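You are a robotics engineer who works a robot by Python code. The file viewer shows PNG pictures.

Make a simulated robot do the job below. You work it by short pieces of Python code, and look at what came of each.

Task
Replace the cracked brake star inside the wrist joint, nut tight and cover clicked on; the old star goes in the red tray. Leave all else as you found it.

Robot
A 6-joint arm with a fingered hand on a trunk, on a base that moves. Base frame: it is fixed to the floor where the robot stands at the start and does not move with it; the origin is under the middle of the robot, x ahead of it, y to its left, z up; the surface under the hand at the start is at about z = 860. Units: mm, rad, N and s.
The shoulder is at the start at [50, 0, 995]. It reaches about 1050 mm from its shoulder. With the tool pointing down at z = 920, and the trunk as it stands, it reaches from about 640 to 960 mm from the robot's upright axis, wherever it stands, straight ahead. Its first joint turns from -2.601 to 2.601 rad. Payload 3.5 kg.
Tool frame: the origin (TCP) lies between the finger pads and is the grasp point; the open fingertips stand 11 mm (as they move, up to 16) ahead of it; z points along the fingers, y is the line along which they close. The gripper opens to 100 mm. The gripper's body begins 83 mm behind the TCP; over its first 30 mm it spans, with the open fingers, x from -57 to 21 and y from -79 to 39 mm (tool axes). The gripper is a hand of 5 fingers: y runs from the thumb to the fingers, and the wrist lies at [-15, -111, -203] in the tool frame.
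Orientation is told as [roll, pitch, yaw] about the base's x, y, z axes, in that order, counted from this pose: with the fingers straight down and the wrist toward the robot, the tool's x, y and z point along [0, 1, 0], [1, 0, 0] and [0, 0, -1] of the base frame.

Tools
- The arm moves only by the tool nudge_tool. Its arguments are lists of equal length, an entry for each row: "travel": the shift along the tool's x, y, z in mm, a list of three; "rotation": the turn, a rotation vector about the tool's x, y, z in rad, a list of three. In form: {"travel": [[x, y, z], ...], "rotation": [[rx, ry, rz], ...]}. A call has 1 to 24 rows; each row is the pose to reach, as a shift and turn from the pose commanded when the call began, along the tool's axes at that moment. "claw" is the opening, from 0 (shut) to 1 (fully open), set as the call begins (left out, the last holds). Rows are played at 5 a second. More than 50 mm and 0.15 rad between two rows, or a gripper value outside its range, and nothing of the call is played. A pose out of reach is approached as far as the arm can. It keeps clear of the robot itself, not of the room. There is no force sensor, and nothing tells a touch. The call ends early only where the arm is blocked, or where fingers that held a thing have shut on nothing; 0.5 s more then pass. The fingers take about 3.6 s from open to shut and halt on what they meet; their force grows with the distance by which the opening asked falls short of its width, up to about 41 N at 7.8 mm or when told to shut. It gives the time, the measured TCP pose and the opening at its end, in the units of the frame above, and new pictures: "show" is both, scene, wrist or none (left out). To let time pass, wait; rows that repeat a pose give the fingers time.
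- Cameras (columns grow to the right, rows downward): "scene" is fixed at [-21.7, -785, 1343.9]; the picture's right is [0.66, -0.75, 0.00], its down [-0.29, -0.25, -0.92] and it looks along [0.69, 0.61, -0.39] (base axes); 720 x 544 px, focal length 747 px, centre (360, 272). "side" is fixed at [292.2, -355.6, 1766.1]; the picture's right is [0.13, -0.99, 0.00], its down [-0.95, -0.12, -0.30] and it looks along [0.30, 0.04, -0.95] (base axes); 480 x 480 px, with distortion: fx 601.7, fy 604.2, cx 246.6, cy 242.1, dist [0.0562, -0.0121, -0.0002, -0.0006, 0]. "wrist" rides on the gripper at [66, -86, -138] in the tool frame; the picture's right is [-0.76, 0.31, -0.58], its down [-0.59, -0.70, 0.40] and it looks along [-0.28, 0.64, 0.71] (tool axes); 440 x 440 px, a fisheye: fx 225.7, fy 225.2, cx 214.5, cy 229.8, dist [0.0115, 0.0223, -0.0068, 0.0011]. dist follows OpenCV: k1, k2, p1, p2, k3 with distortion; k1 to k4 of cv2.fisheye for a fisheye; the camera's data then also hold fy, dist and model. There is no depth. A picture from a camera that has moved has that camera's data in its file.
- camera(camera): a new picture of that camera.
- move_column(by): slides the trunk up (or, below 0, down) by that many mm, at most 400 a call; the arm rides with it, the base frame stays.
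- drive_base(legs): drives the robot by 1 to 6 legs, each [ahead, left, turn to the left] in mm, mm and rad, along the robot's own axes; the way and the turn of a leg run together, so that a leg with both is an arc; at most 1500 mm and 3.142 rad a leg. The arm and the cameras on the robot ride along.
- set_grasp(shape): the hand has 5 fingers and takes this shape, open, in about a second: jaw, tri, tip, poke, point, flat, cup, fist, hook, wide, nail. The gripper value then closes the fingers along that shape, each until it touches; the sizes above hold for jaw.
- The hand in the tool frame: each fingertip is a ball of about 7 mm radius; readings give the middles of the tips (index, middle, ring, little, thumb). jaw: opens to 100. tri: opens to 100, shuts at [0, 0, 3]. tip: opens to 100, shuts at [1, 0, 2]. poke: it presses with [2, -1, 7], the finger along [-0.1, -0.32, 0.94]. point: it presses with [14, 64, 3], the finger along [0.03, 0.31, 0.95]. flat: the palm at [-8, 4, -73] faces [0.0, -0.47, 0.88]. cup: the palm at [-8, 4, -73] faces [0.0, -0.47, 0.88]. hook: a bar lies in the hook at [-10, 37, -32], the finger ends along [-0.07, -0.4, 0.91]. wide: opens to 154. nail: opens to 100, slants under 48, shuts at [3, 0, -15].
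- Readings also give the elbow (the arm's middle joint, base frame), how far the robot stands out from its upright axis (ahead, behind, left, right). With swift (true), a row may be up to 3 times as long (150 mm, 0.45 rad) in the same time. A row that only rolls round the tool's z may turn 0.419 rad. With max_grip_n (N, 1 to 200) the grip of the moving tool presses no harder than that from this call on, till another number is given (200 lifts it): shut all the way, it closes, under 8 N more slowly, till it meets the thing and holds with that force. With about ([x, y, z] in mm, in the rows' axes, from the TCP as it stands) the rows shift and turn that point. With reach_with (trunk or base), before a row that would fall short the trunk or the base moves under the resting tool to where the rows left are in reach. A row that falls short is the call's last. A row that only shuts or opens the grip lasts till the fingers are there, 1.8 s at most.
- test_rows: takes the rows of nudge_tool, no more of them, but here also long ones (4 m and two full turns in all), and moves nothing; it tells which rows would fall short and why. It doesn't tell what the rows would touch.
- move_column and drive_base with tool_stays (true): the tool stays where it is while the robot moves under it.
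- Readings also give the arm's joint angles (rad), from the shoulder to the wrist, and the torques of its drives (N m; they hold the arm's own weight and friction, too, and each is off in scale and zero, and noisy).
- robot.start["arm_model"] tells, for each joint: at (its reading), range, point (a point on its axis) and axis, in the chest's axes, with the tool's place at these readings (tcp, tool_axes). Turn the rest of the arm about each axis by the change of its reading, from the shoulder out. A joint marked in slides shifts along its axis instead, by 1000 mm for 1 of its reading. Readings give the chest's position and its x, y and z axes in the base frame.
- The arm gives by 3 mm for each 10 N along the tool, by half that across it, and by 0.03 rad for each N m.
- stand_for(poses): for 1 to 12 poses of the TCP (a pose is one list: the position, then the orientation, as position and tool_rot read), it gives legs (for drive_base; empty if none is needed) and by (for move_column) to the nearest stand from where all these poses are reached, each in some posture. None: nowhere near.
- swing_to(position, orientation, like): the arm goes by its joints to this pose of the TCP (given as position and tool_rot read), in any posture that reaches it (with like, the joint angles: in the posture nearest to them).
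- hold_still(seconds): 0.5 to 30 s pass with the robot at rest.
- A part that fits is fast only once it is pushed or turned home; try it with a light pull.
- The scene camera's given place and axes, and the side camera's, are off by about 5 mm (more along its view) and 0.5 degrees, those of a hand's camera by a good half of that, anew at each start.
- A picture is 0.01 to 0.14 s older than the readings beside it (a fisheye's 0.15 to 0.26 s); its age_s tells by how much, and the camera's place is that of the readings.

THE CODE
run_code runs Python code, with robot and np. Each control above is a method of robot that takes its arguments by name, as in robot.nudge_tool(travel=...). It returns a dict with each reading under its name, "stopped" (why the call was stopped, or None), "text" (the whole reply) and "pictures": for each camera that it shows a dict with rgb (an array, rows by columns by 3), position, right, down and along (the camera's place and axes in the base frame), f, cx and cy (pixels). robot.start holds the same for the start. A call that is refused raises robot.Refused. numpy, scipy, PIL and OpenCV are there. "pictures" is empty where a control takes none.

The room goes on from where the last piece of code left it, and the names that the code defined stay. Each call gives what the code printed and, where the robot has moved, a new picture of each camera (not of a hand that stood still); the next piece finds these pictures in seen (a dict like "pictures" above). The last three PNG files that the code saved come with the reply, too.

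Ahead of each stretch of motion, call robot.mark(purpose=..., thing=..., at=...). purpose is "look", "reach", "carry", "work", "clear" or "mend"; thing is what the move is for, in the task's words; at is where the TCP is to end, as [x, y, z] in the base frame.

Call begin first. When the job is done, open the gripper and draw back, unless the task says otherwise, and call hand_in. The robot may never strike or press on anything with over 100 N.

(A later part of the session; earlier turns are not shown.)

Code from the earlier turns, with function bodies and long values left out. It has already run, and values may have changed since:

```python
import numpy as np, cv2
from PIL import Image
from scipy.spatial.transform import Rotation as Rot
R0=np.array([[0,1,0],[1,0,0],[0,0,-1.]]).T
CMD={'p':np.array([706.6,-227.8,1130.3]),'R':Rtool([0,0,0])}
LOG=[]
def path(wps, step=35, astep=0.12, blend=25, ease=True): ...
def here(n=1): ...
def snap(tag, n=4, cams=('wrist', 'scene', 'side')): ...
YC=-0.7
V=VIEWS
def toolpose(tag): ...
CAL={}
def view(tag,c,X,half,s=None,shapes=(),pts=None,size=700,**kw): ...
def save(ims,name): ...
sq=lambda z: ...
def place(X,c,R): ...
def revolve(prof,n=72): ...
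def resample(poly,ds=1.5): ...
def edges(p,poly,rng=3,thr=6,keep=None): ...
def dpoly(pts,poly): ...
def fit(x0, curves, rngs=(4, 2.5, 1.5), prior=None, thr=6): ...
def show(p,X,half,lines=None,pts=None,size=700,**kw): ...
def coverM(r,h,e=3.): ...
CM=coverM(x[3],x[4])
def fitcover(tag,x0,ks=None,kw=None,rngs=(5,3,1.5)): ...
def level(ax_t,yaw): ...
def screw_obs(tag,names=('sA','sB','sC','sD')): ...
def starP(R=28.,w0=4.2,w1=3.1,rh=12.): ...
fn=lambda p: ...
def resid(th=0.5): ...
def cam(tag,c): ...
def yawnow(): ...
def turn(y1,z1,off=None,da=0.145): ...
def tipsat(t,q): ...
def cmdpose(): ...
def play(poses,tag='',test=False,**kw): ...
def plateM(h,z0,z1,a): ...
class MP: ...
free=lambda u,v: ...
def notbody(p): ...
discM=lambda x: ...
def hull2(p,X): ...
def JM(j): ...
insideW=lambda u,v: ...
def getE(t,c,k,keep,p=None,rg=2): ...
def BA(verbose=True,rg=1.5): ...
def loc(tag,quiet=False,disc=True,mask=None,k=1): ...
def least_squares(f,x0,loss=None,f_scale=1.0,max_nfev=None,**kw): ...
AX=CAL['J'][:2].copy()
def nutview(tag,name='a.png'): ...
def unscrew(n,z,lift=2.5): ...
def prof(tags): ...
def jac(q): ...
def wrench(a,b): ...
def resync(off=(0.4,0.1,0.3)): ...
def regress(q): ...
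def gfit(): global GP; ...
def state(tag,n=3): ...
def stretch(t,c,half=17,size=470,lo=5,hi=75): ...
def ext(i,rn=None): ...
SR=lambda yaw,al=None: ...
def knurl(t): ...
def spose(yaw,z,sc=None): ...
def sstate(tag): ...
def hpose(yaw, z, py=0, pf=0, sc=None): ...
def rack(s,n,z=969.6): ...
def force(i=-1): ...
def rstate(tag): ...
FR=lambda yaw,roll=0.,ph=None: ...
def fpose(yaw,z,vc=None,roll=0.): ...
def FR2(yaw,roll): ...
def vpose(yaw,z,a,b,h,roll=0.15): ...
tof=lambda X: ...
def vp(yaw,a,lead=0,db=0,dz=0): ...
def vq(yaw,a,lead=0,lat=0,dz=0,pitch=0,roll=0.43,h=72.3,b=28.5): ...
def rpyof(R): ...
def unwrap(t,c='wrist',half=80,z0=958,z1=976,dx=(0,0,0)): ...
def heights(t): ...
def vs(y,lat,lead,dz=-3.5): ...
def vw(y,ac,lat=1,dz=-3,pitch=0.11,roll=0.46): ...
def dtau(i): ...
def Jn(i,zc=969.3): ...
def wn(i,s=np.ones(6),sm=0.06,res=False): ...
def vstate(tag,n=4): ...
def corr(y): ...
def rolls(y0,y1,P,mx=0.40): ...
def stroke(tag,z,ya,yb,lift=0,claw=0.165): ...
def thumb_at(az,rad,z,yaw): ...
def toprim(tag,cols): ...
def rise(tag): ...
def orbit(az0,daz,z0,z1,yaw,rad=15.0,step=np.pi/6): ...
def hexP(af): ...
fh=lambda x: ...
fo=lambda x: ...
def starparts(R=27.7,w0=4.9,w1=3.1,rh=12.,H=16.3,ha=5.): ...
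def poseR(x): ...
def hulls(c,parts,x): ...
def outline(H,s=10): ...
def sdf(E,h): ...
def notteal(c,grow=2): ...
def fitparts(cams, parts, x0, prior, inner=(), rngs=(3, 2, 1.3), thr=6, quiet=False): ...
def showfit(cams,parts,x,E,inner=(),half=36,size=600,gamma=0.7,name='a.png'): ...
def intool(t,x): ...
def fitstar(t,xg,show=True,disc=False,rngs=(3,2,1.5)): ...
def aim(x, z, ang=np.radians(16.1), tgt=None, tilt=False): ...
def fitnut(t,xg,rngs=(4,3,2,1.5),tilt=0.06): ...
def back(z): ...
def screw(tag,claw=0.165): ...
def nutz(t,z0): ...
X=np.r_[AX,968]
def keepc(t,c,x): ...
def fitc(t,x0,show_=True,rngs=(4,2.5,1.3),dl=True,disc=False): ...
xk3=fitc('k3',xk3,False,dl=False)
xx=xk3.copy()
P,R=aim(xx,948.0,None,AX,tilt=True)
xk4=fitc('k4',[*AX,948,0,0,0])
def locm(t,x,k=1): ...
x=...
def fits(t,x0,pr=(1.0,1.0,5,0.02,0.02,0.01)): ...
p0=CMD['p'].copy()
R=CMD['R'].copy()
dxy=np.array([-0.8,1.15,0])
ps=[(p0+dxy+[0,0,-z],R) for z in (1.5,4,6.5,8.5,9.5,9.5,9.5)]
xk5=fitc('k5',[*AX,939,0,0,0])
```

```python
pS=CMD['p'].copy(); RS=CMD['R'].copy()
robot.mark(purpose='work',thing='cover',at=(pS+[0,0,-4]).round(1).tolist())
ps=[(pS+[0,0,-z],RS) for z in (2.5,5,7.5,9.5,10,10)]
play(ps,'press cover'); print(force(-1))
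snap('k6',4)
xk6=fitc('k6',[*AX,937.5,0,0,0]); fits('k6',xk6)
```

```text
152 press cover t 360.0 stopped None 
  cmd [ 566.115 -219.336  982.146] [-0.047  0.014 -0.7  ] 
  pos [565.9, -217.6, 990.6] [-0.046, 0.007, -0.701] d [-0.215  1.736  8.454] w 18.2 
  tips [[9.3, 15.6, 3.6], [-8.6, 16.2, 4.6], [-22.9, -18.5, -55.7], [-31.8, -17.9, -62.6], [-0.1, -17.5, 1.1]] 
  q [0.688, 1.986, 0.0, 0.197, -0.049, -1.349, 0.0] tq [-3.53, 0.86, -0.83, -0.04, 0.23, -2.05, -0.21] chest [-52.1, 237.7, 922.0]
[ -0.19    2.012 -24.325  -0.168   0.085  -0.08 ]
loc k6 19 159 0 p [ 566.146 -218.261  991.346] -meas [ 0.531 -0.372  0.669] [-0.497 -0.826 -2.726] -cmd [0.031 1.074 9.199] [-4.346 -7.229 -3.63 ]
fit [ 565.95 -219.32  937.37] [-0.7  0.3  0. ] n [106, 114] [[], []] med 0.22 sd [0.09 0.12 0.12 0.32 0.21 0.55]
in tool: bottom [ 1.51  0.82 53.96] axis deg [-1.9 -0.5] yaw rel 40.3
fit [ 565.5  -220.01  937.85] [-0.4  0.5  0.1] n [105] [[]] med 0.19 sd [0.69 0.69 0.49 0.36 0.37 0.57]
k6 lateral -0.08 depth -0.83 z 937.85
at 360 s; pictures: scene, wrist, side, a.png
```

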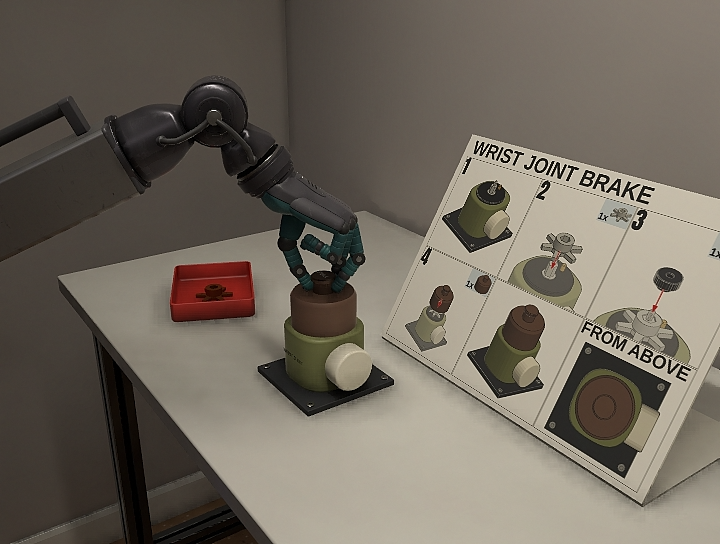

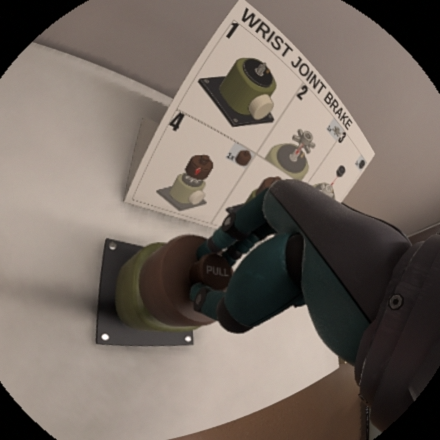

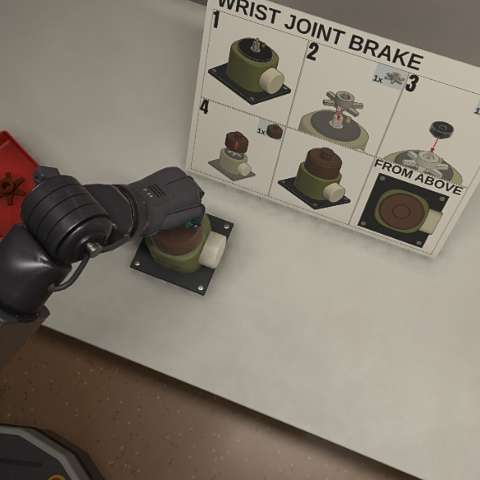

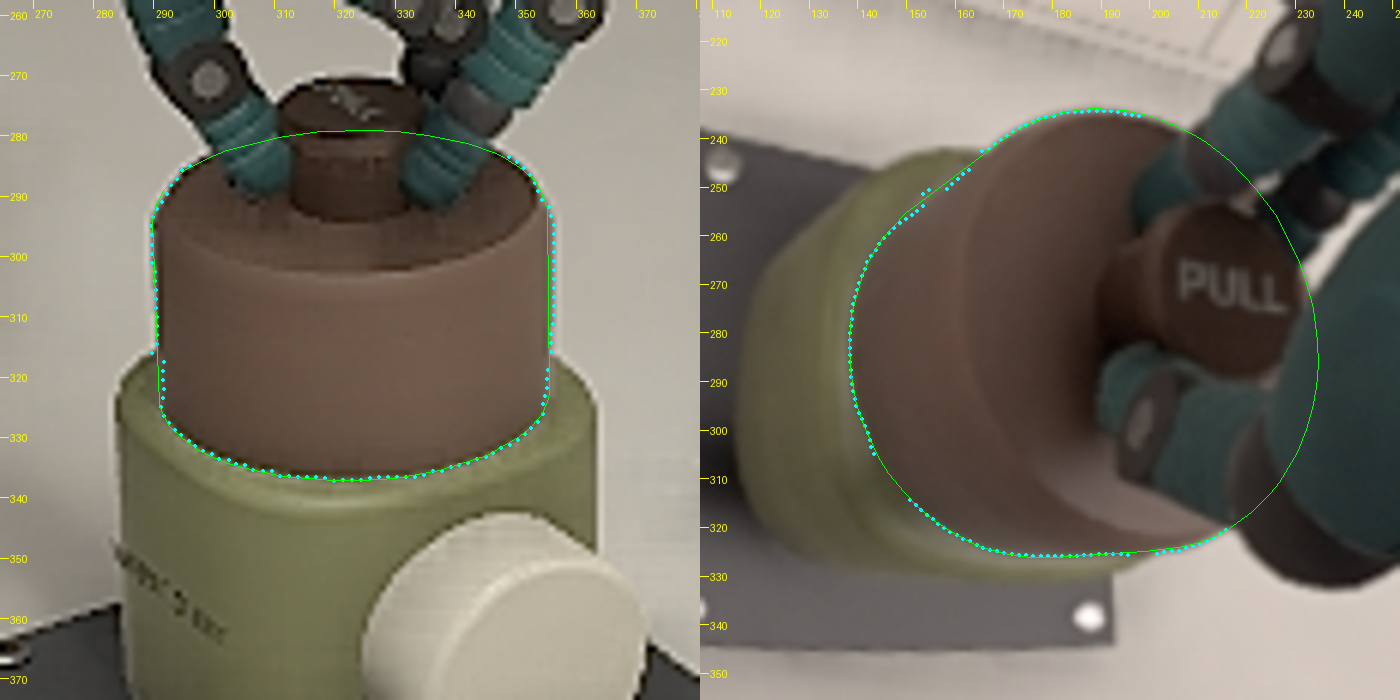

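```python
robot.mark(purpose='work',thing='cover',at=(pS+[0,0,2.8]).round(1).tolist())
ps=[(pS+[0,0,z],RS) for z in (-6,-2,0.5,2,2.8,2.8,2.8)]
play(ps,'light pull cover'); print(force(-1))
snap('k7',4)
xk7=fitc('k7',[*AX,938,0,0,0]); fits('k7',xk7)
```

```text
153 light pull cover t 361.9 stopped None 
  cmd [ 566.115 -219.336  994.946] [-0.047  0.014 -0.7  ] 
  pos [566.1, -218.1, 991.1] [-0.05, 0.016, -0.701] d [-0.015  1.236 -3.846] w 17.3 
  tips [[9.3, 15.6, 3.5], [-9.3, 15.0, 3.9], [-22.9, -18.5, -55.7], [-31.8, -17.9, -62.6], [-0.1, -17.5, 1.1]] 
  q [0.688, 1.99, 0.0, 0.199, -0.051, -1.36, -0.005] tq [-0.31, 22.44, -0.46, 13.72, -0.49, 1.33, -0.02] chest [-51.2, 237.7, 921.6]
[-1.776 -2.299  5.537  0.048  0.048 -0.064]
loc k7 17 159 0 p [ 566.329 -218.712  991.795] -meas [ 0.417 -0.604  0.262] [-0.563 -0.593 -1.068] -cmd [ 0.214  0.623 -3.151] [-1.305  2.898 -0.787]
fit [ 566.03 -219.26  937.54] [-0.4  0.   0.1] n [106, 116] [[], []] med 0.24 sd [0.09 0.12 0.12 0.31 0.2  0.55]
in tool: bottom [ 2.08  0.94 54.21] axis deg [-2.5 -1.1] yaw rel 40.2
fit [ 565.42 -220.02  937.95] [-0.3  0.5  0.1] n [106] [[]] med 0.22 sd [0.73 0.72 0.5  0.34 0.37 0.57]
k7 lateral -0.12 depth -0.89 z 937.95
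at 362 s; pictures: scene, wrist, side, a.png
```

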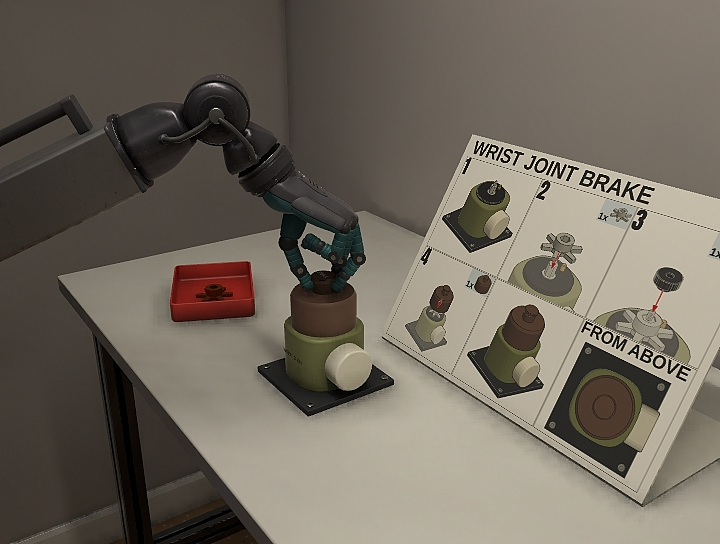

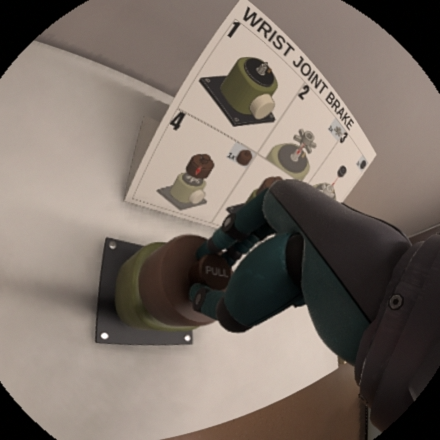

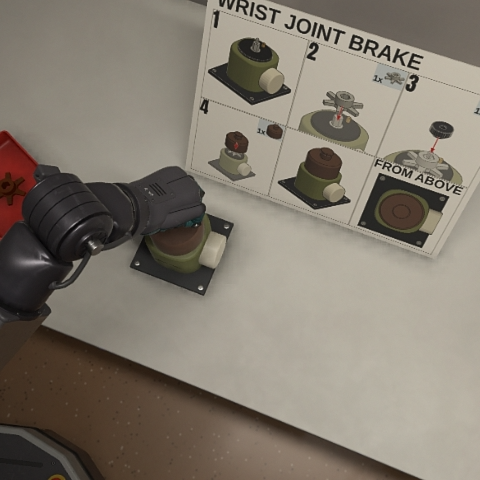

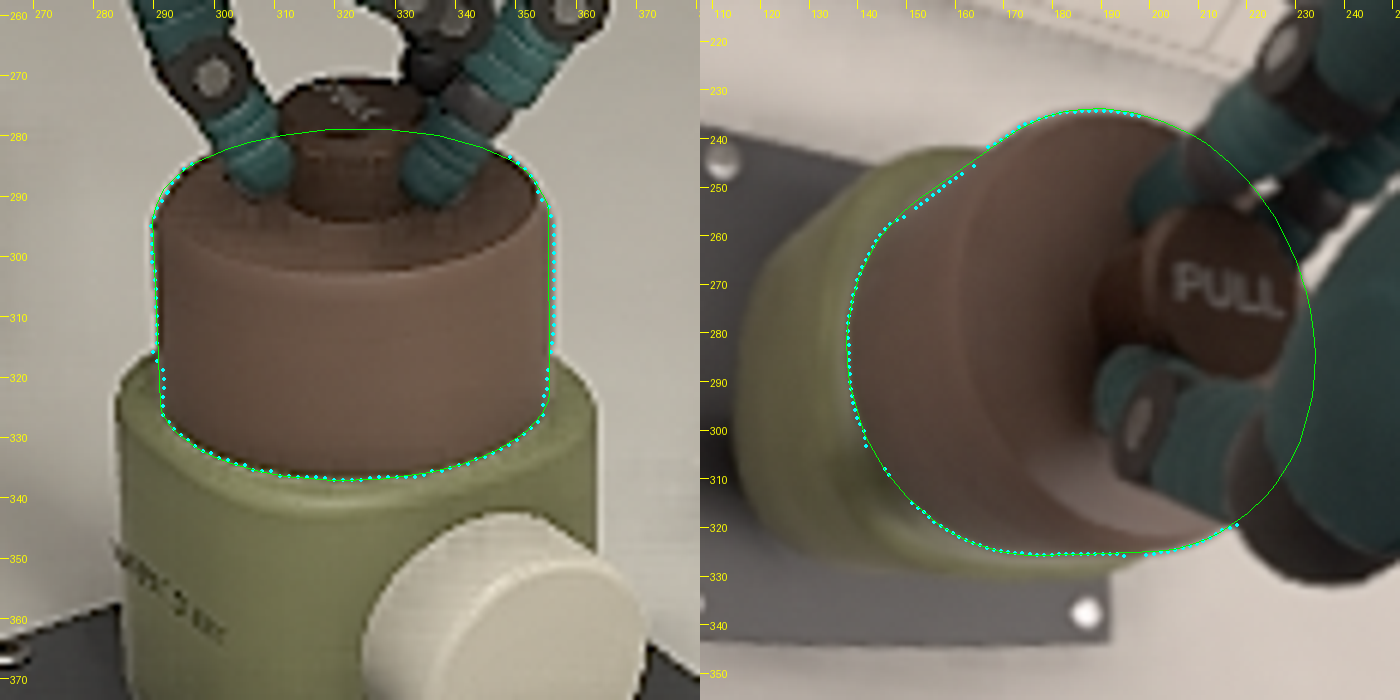

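```python
PE=np.array([530,-150,1140.0])
robot.mark(purpose='clear',thing='cover',at=PE.tolist())
play([(pS+[0,0,1.2],RS)]*2,'release cover',claw=0.56)
assert LOG[-1]['r']['grip_width']>44
ps=path([(pS+[0,0,55],RS),(PE,[0,0,YC])],step=28,astep=0.1)
play(ps,'draw back',claw=1.0)
snap('end',6)
X=np.r_[AX,950]
save([view(t,'scene',X,85,gamma=0.7,size=600) for t in ('start','end')],'a.png')
save([view(t,'side',X,100,gamma=0.7,size=500) for t in ('start','end')]+[view('end','scene',[625,72,875],90,gamma=0.7,size=500)],'b.png')
save([Image.fromarray(np.clip(V[t]['scene']['rgb'],0,255).astype(np.uint8)) for t in ('start','end')],'c.png')
fits('start',[*AX,937.5,0,0,0]); fits('end',[*AX,937.5,0,0,0])
```

```text
154 release cover t 362.8 stopped None 
  cmd [ 566.115 -219.336  993.346] [-0.047  0.014 -0.7  ] 
  pos [565.4, -219.2, 992.1] [-0.05, 0.014, -0.701] d [-0.715  0.136 -1.246] w 23.7 
  tips [[10.0, 19.0, 3.7], [-9.9, 18.8, 4.3], [-22.5, -18.9, -55.2], [-31.8, -17.9, -62.6], [0.8, -20.4, 3.0]] 
  q [0.688, 1.991, 0.0, 0.199, -0.051, -1.36, -0.005] tq [-2.15, 19.13, -0.93, 11.29, 0.11, 0.72, 0.0] chest [-51.6, 237.7, 921.7]
Traceback (most recent call last):
  File "code152", line 4, in <module>
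    assert LOG[-1]['r']['grip_width']>44
           ^^^^^^^^^^^^^^^^^^^^^^^^^^^^^
AssertionError
at 363 s; pictures: scene, wrist, side
```

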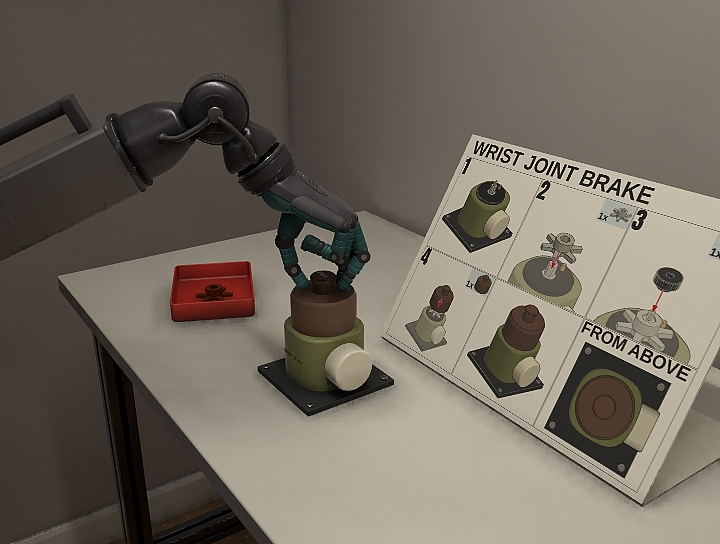

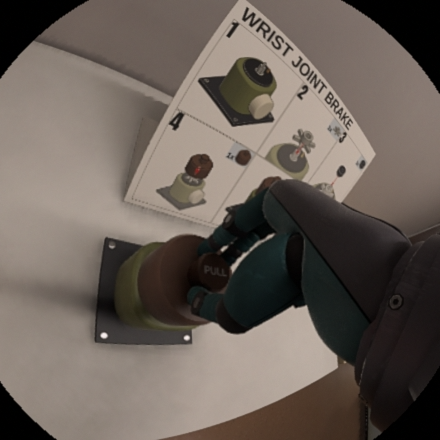

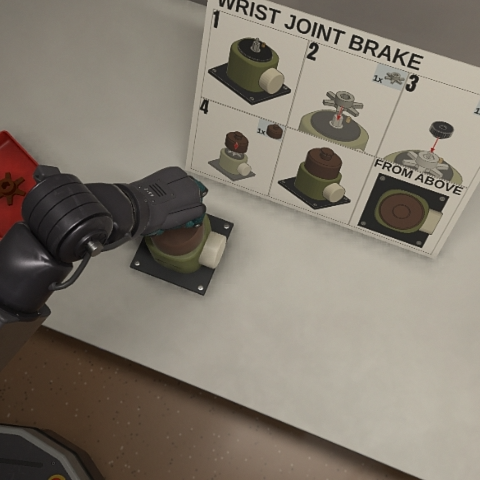

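```python
r=robot.camera(camera='scene'); w=r.get('grip_width'); print(w)
if w is None or w<44: play(here(1),'fingers open',claw=0.6); w=LOG[-1]['r']['grip_width']
assert w>44
ps=path([(pS+[0,0,55],RS),(PE,[0,0,YC])],step=28,astep=0.1)
play(ps,'draw back',claw=1.0)
snap('end',6)
X=np.r_[AX,950]
save([view(t,'scene',X,85,gamma=0.7,size=600) for t in ('start','end')],'a.png')
save([view(t,'side',X,100,gamma=0.7,size=500) for t in ('start','end')]+[view('end','scene',[625,72,875],90,gamma=0.7,size=500)],'b.png')
save([Image.fromarray(np.clip(V[t]['scene']['rgb'],0,255).astype(np.uint8)) for t in ('start','end')],'c.png')
fits('start',[*AX,937.5,0,0,0]); fits('end',[*AX,937.5,0,0,0])
```

```text
None
155 fingers open t 363.8 stopped None 
  cmd [ 566.115 -219.336  993.346] [-0.047  0.014 -0.7  ] 
  pos [565.4, -219.0, 992.1] [-0.049, 0.014, -0.701] d [-0.715  0.336 -1.246] w 60.4 
  tips [[8.5, 36.2, 4.4], [-9.7, 37.2, 3.8], [-23.4, -16.5, -42.1], [-33.0, -16.4, -49.8], [0.5, -38.2, 2.9]] 
  q [0.688, 1.991, 0.0, 0.199, -0.049, -1.36, -0.005] tq [-2.51, 17.97, -0.63, 11.38, 0.13, 0.83, 0.02] chest [-51.6, 237.7, 921.6]
156 draw back t 365.8 stopped None 
  cmd [ 530. -150. 1140.] [ 0.   0.  -0.7] 
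  pos [528.5, -149.7, 1139.7] [-0.003, -0.005, -0.704] d [-1.5  0.3 -0.3] w 99.4 
  tips [[9.3, 55.2, 0.0], [-8.3, 57.1, 4.0], [-23.3, -17.4, -41.5], [-33.4, -16.4, -49.1], [-0.5, -57.6, 2.7]] 
  q [0.648, 2.229, 0.0, 0.208, -0.04, -1.58, 0.044] tq [-2.15, 15.54, -0.77, 17.12, 0.24, 0.78, -0.06] chest [-51.7, 237.8, 921.6]
fit [ 564.88 -220.33  938.43] [0.  0.5 0.2] n [108] [[]] med 0.16 sd [0.79 0.78 0.53 0.33 0.34 0.59]
start lateral -0.27 depth -1.50 z 938.43
fit [ 564.48 -220.88  938.79] [-0.1  0.4  0.1] n [109] [[]] med 0.17 sd [0.87 0.87 0.58 0.32 0.33 0.58]
end lateral -0.16 depth -2.16 z 938.79
at 366 s; pictures: scene, wrist, side, a.png, b.png, c.png
```

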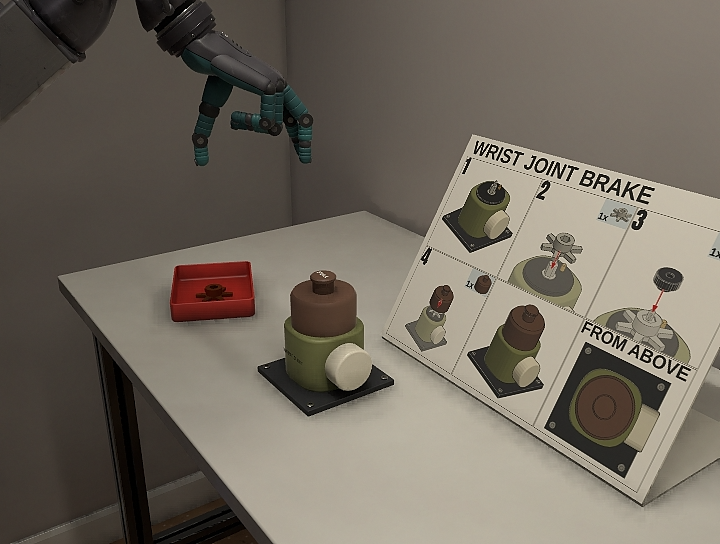

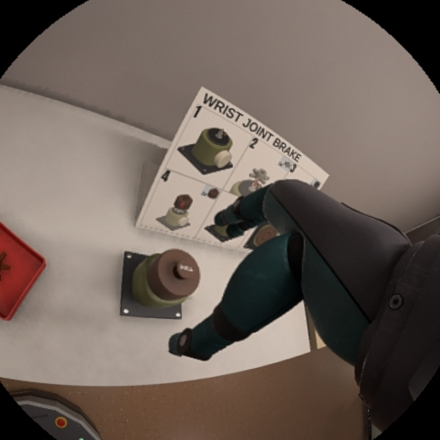

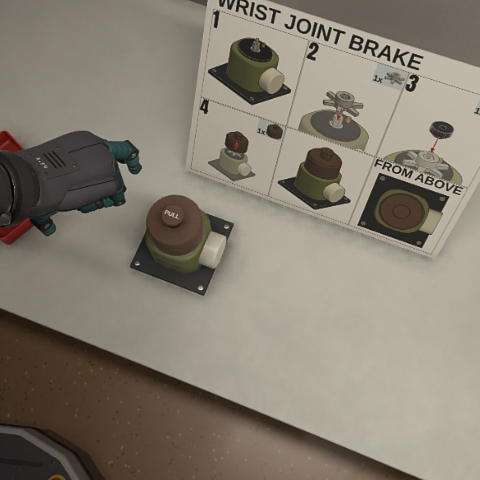

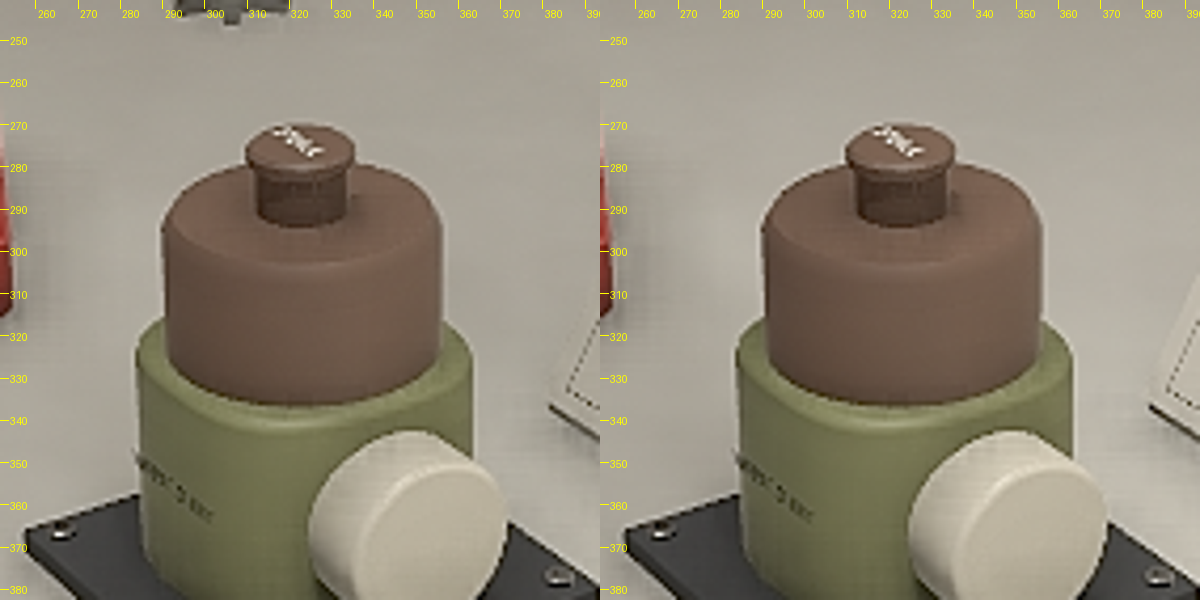

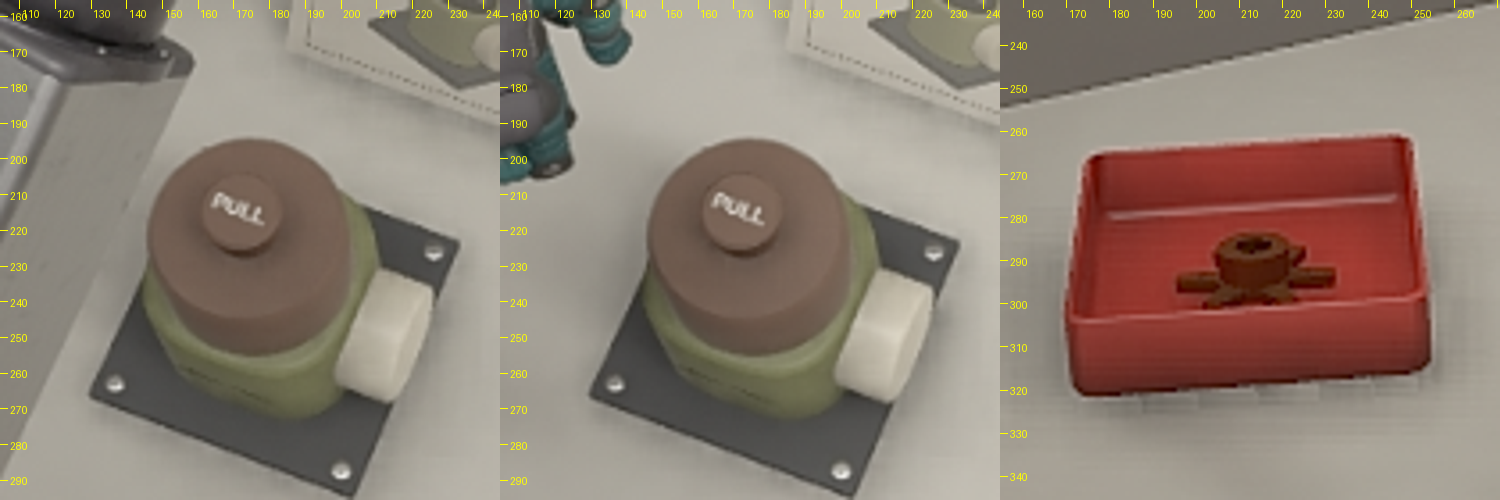

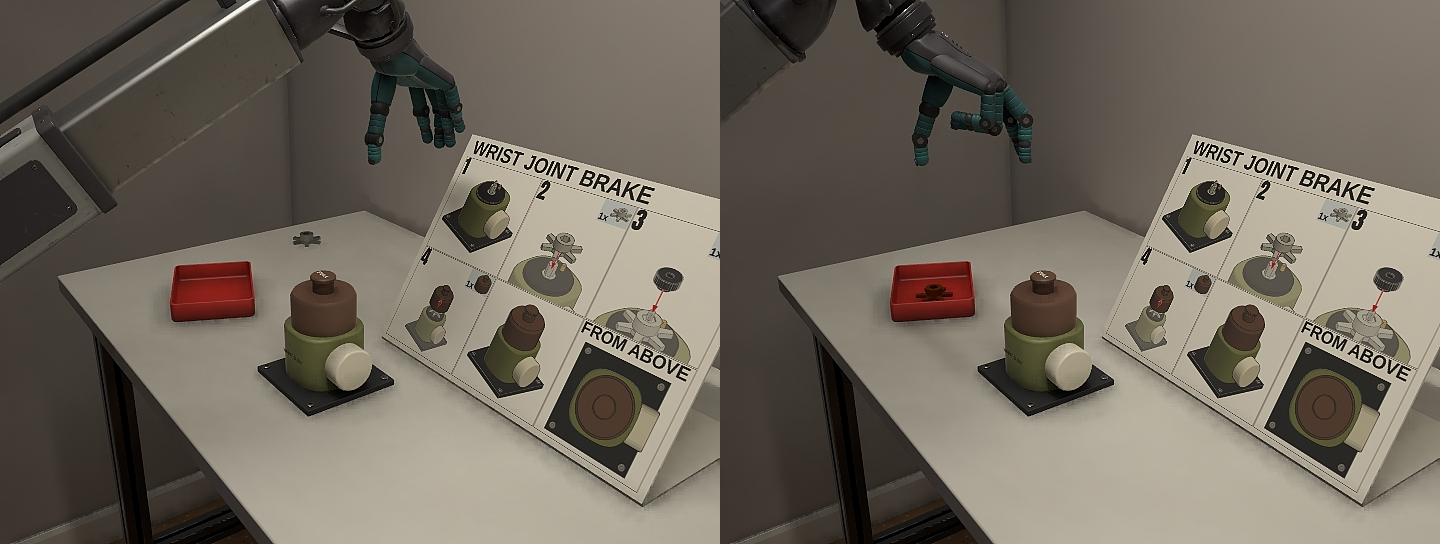

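Request:
hand_in()

```text
Handed in.
```

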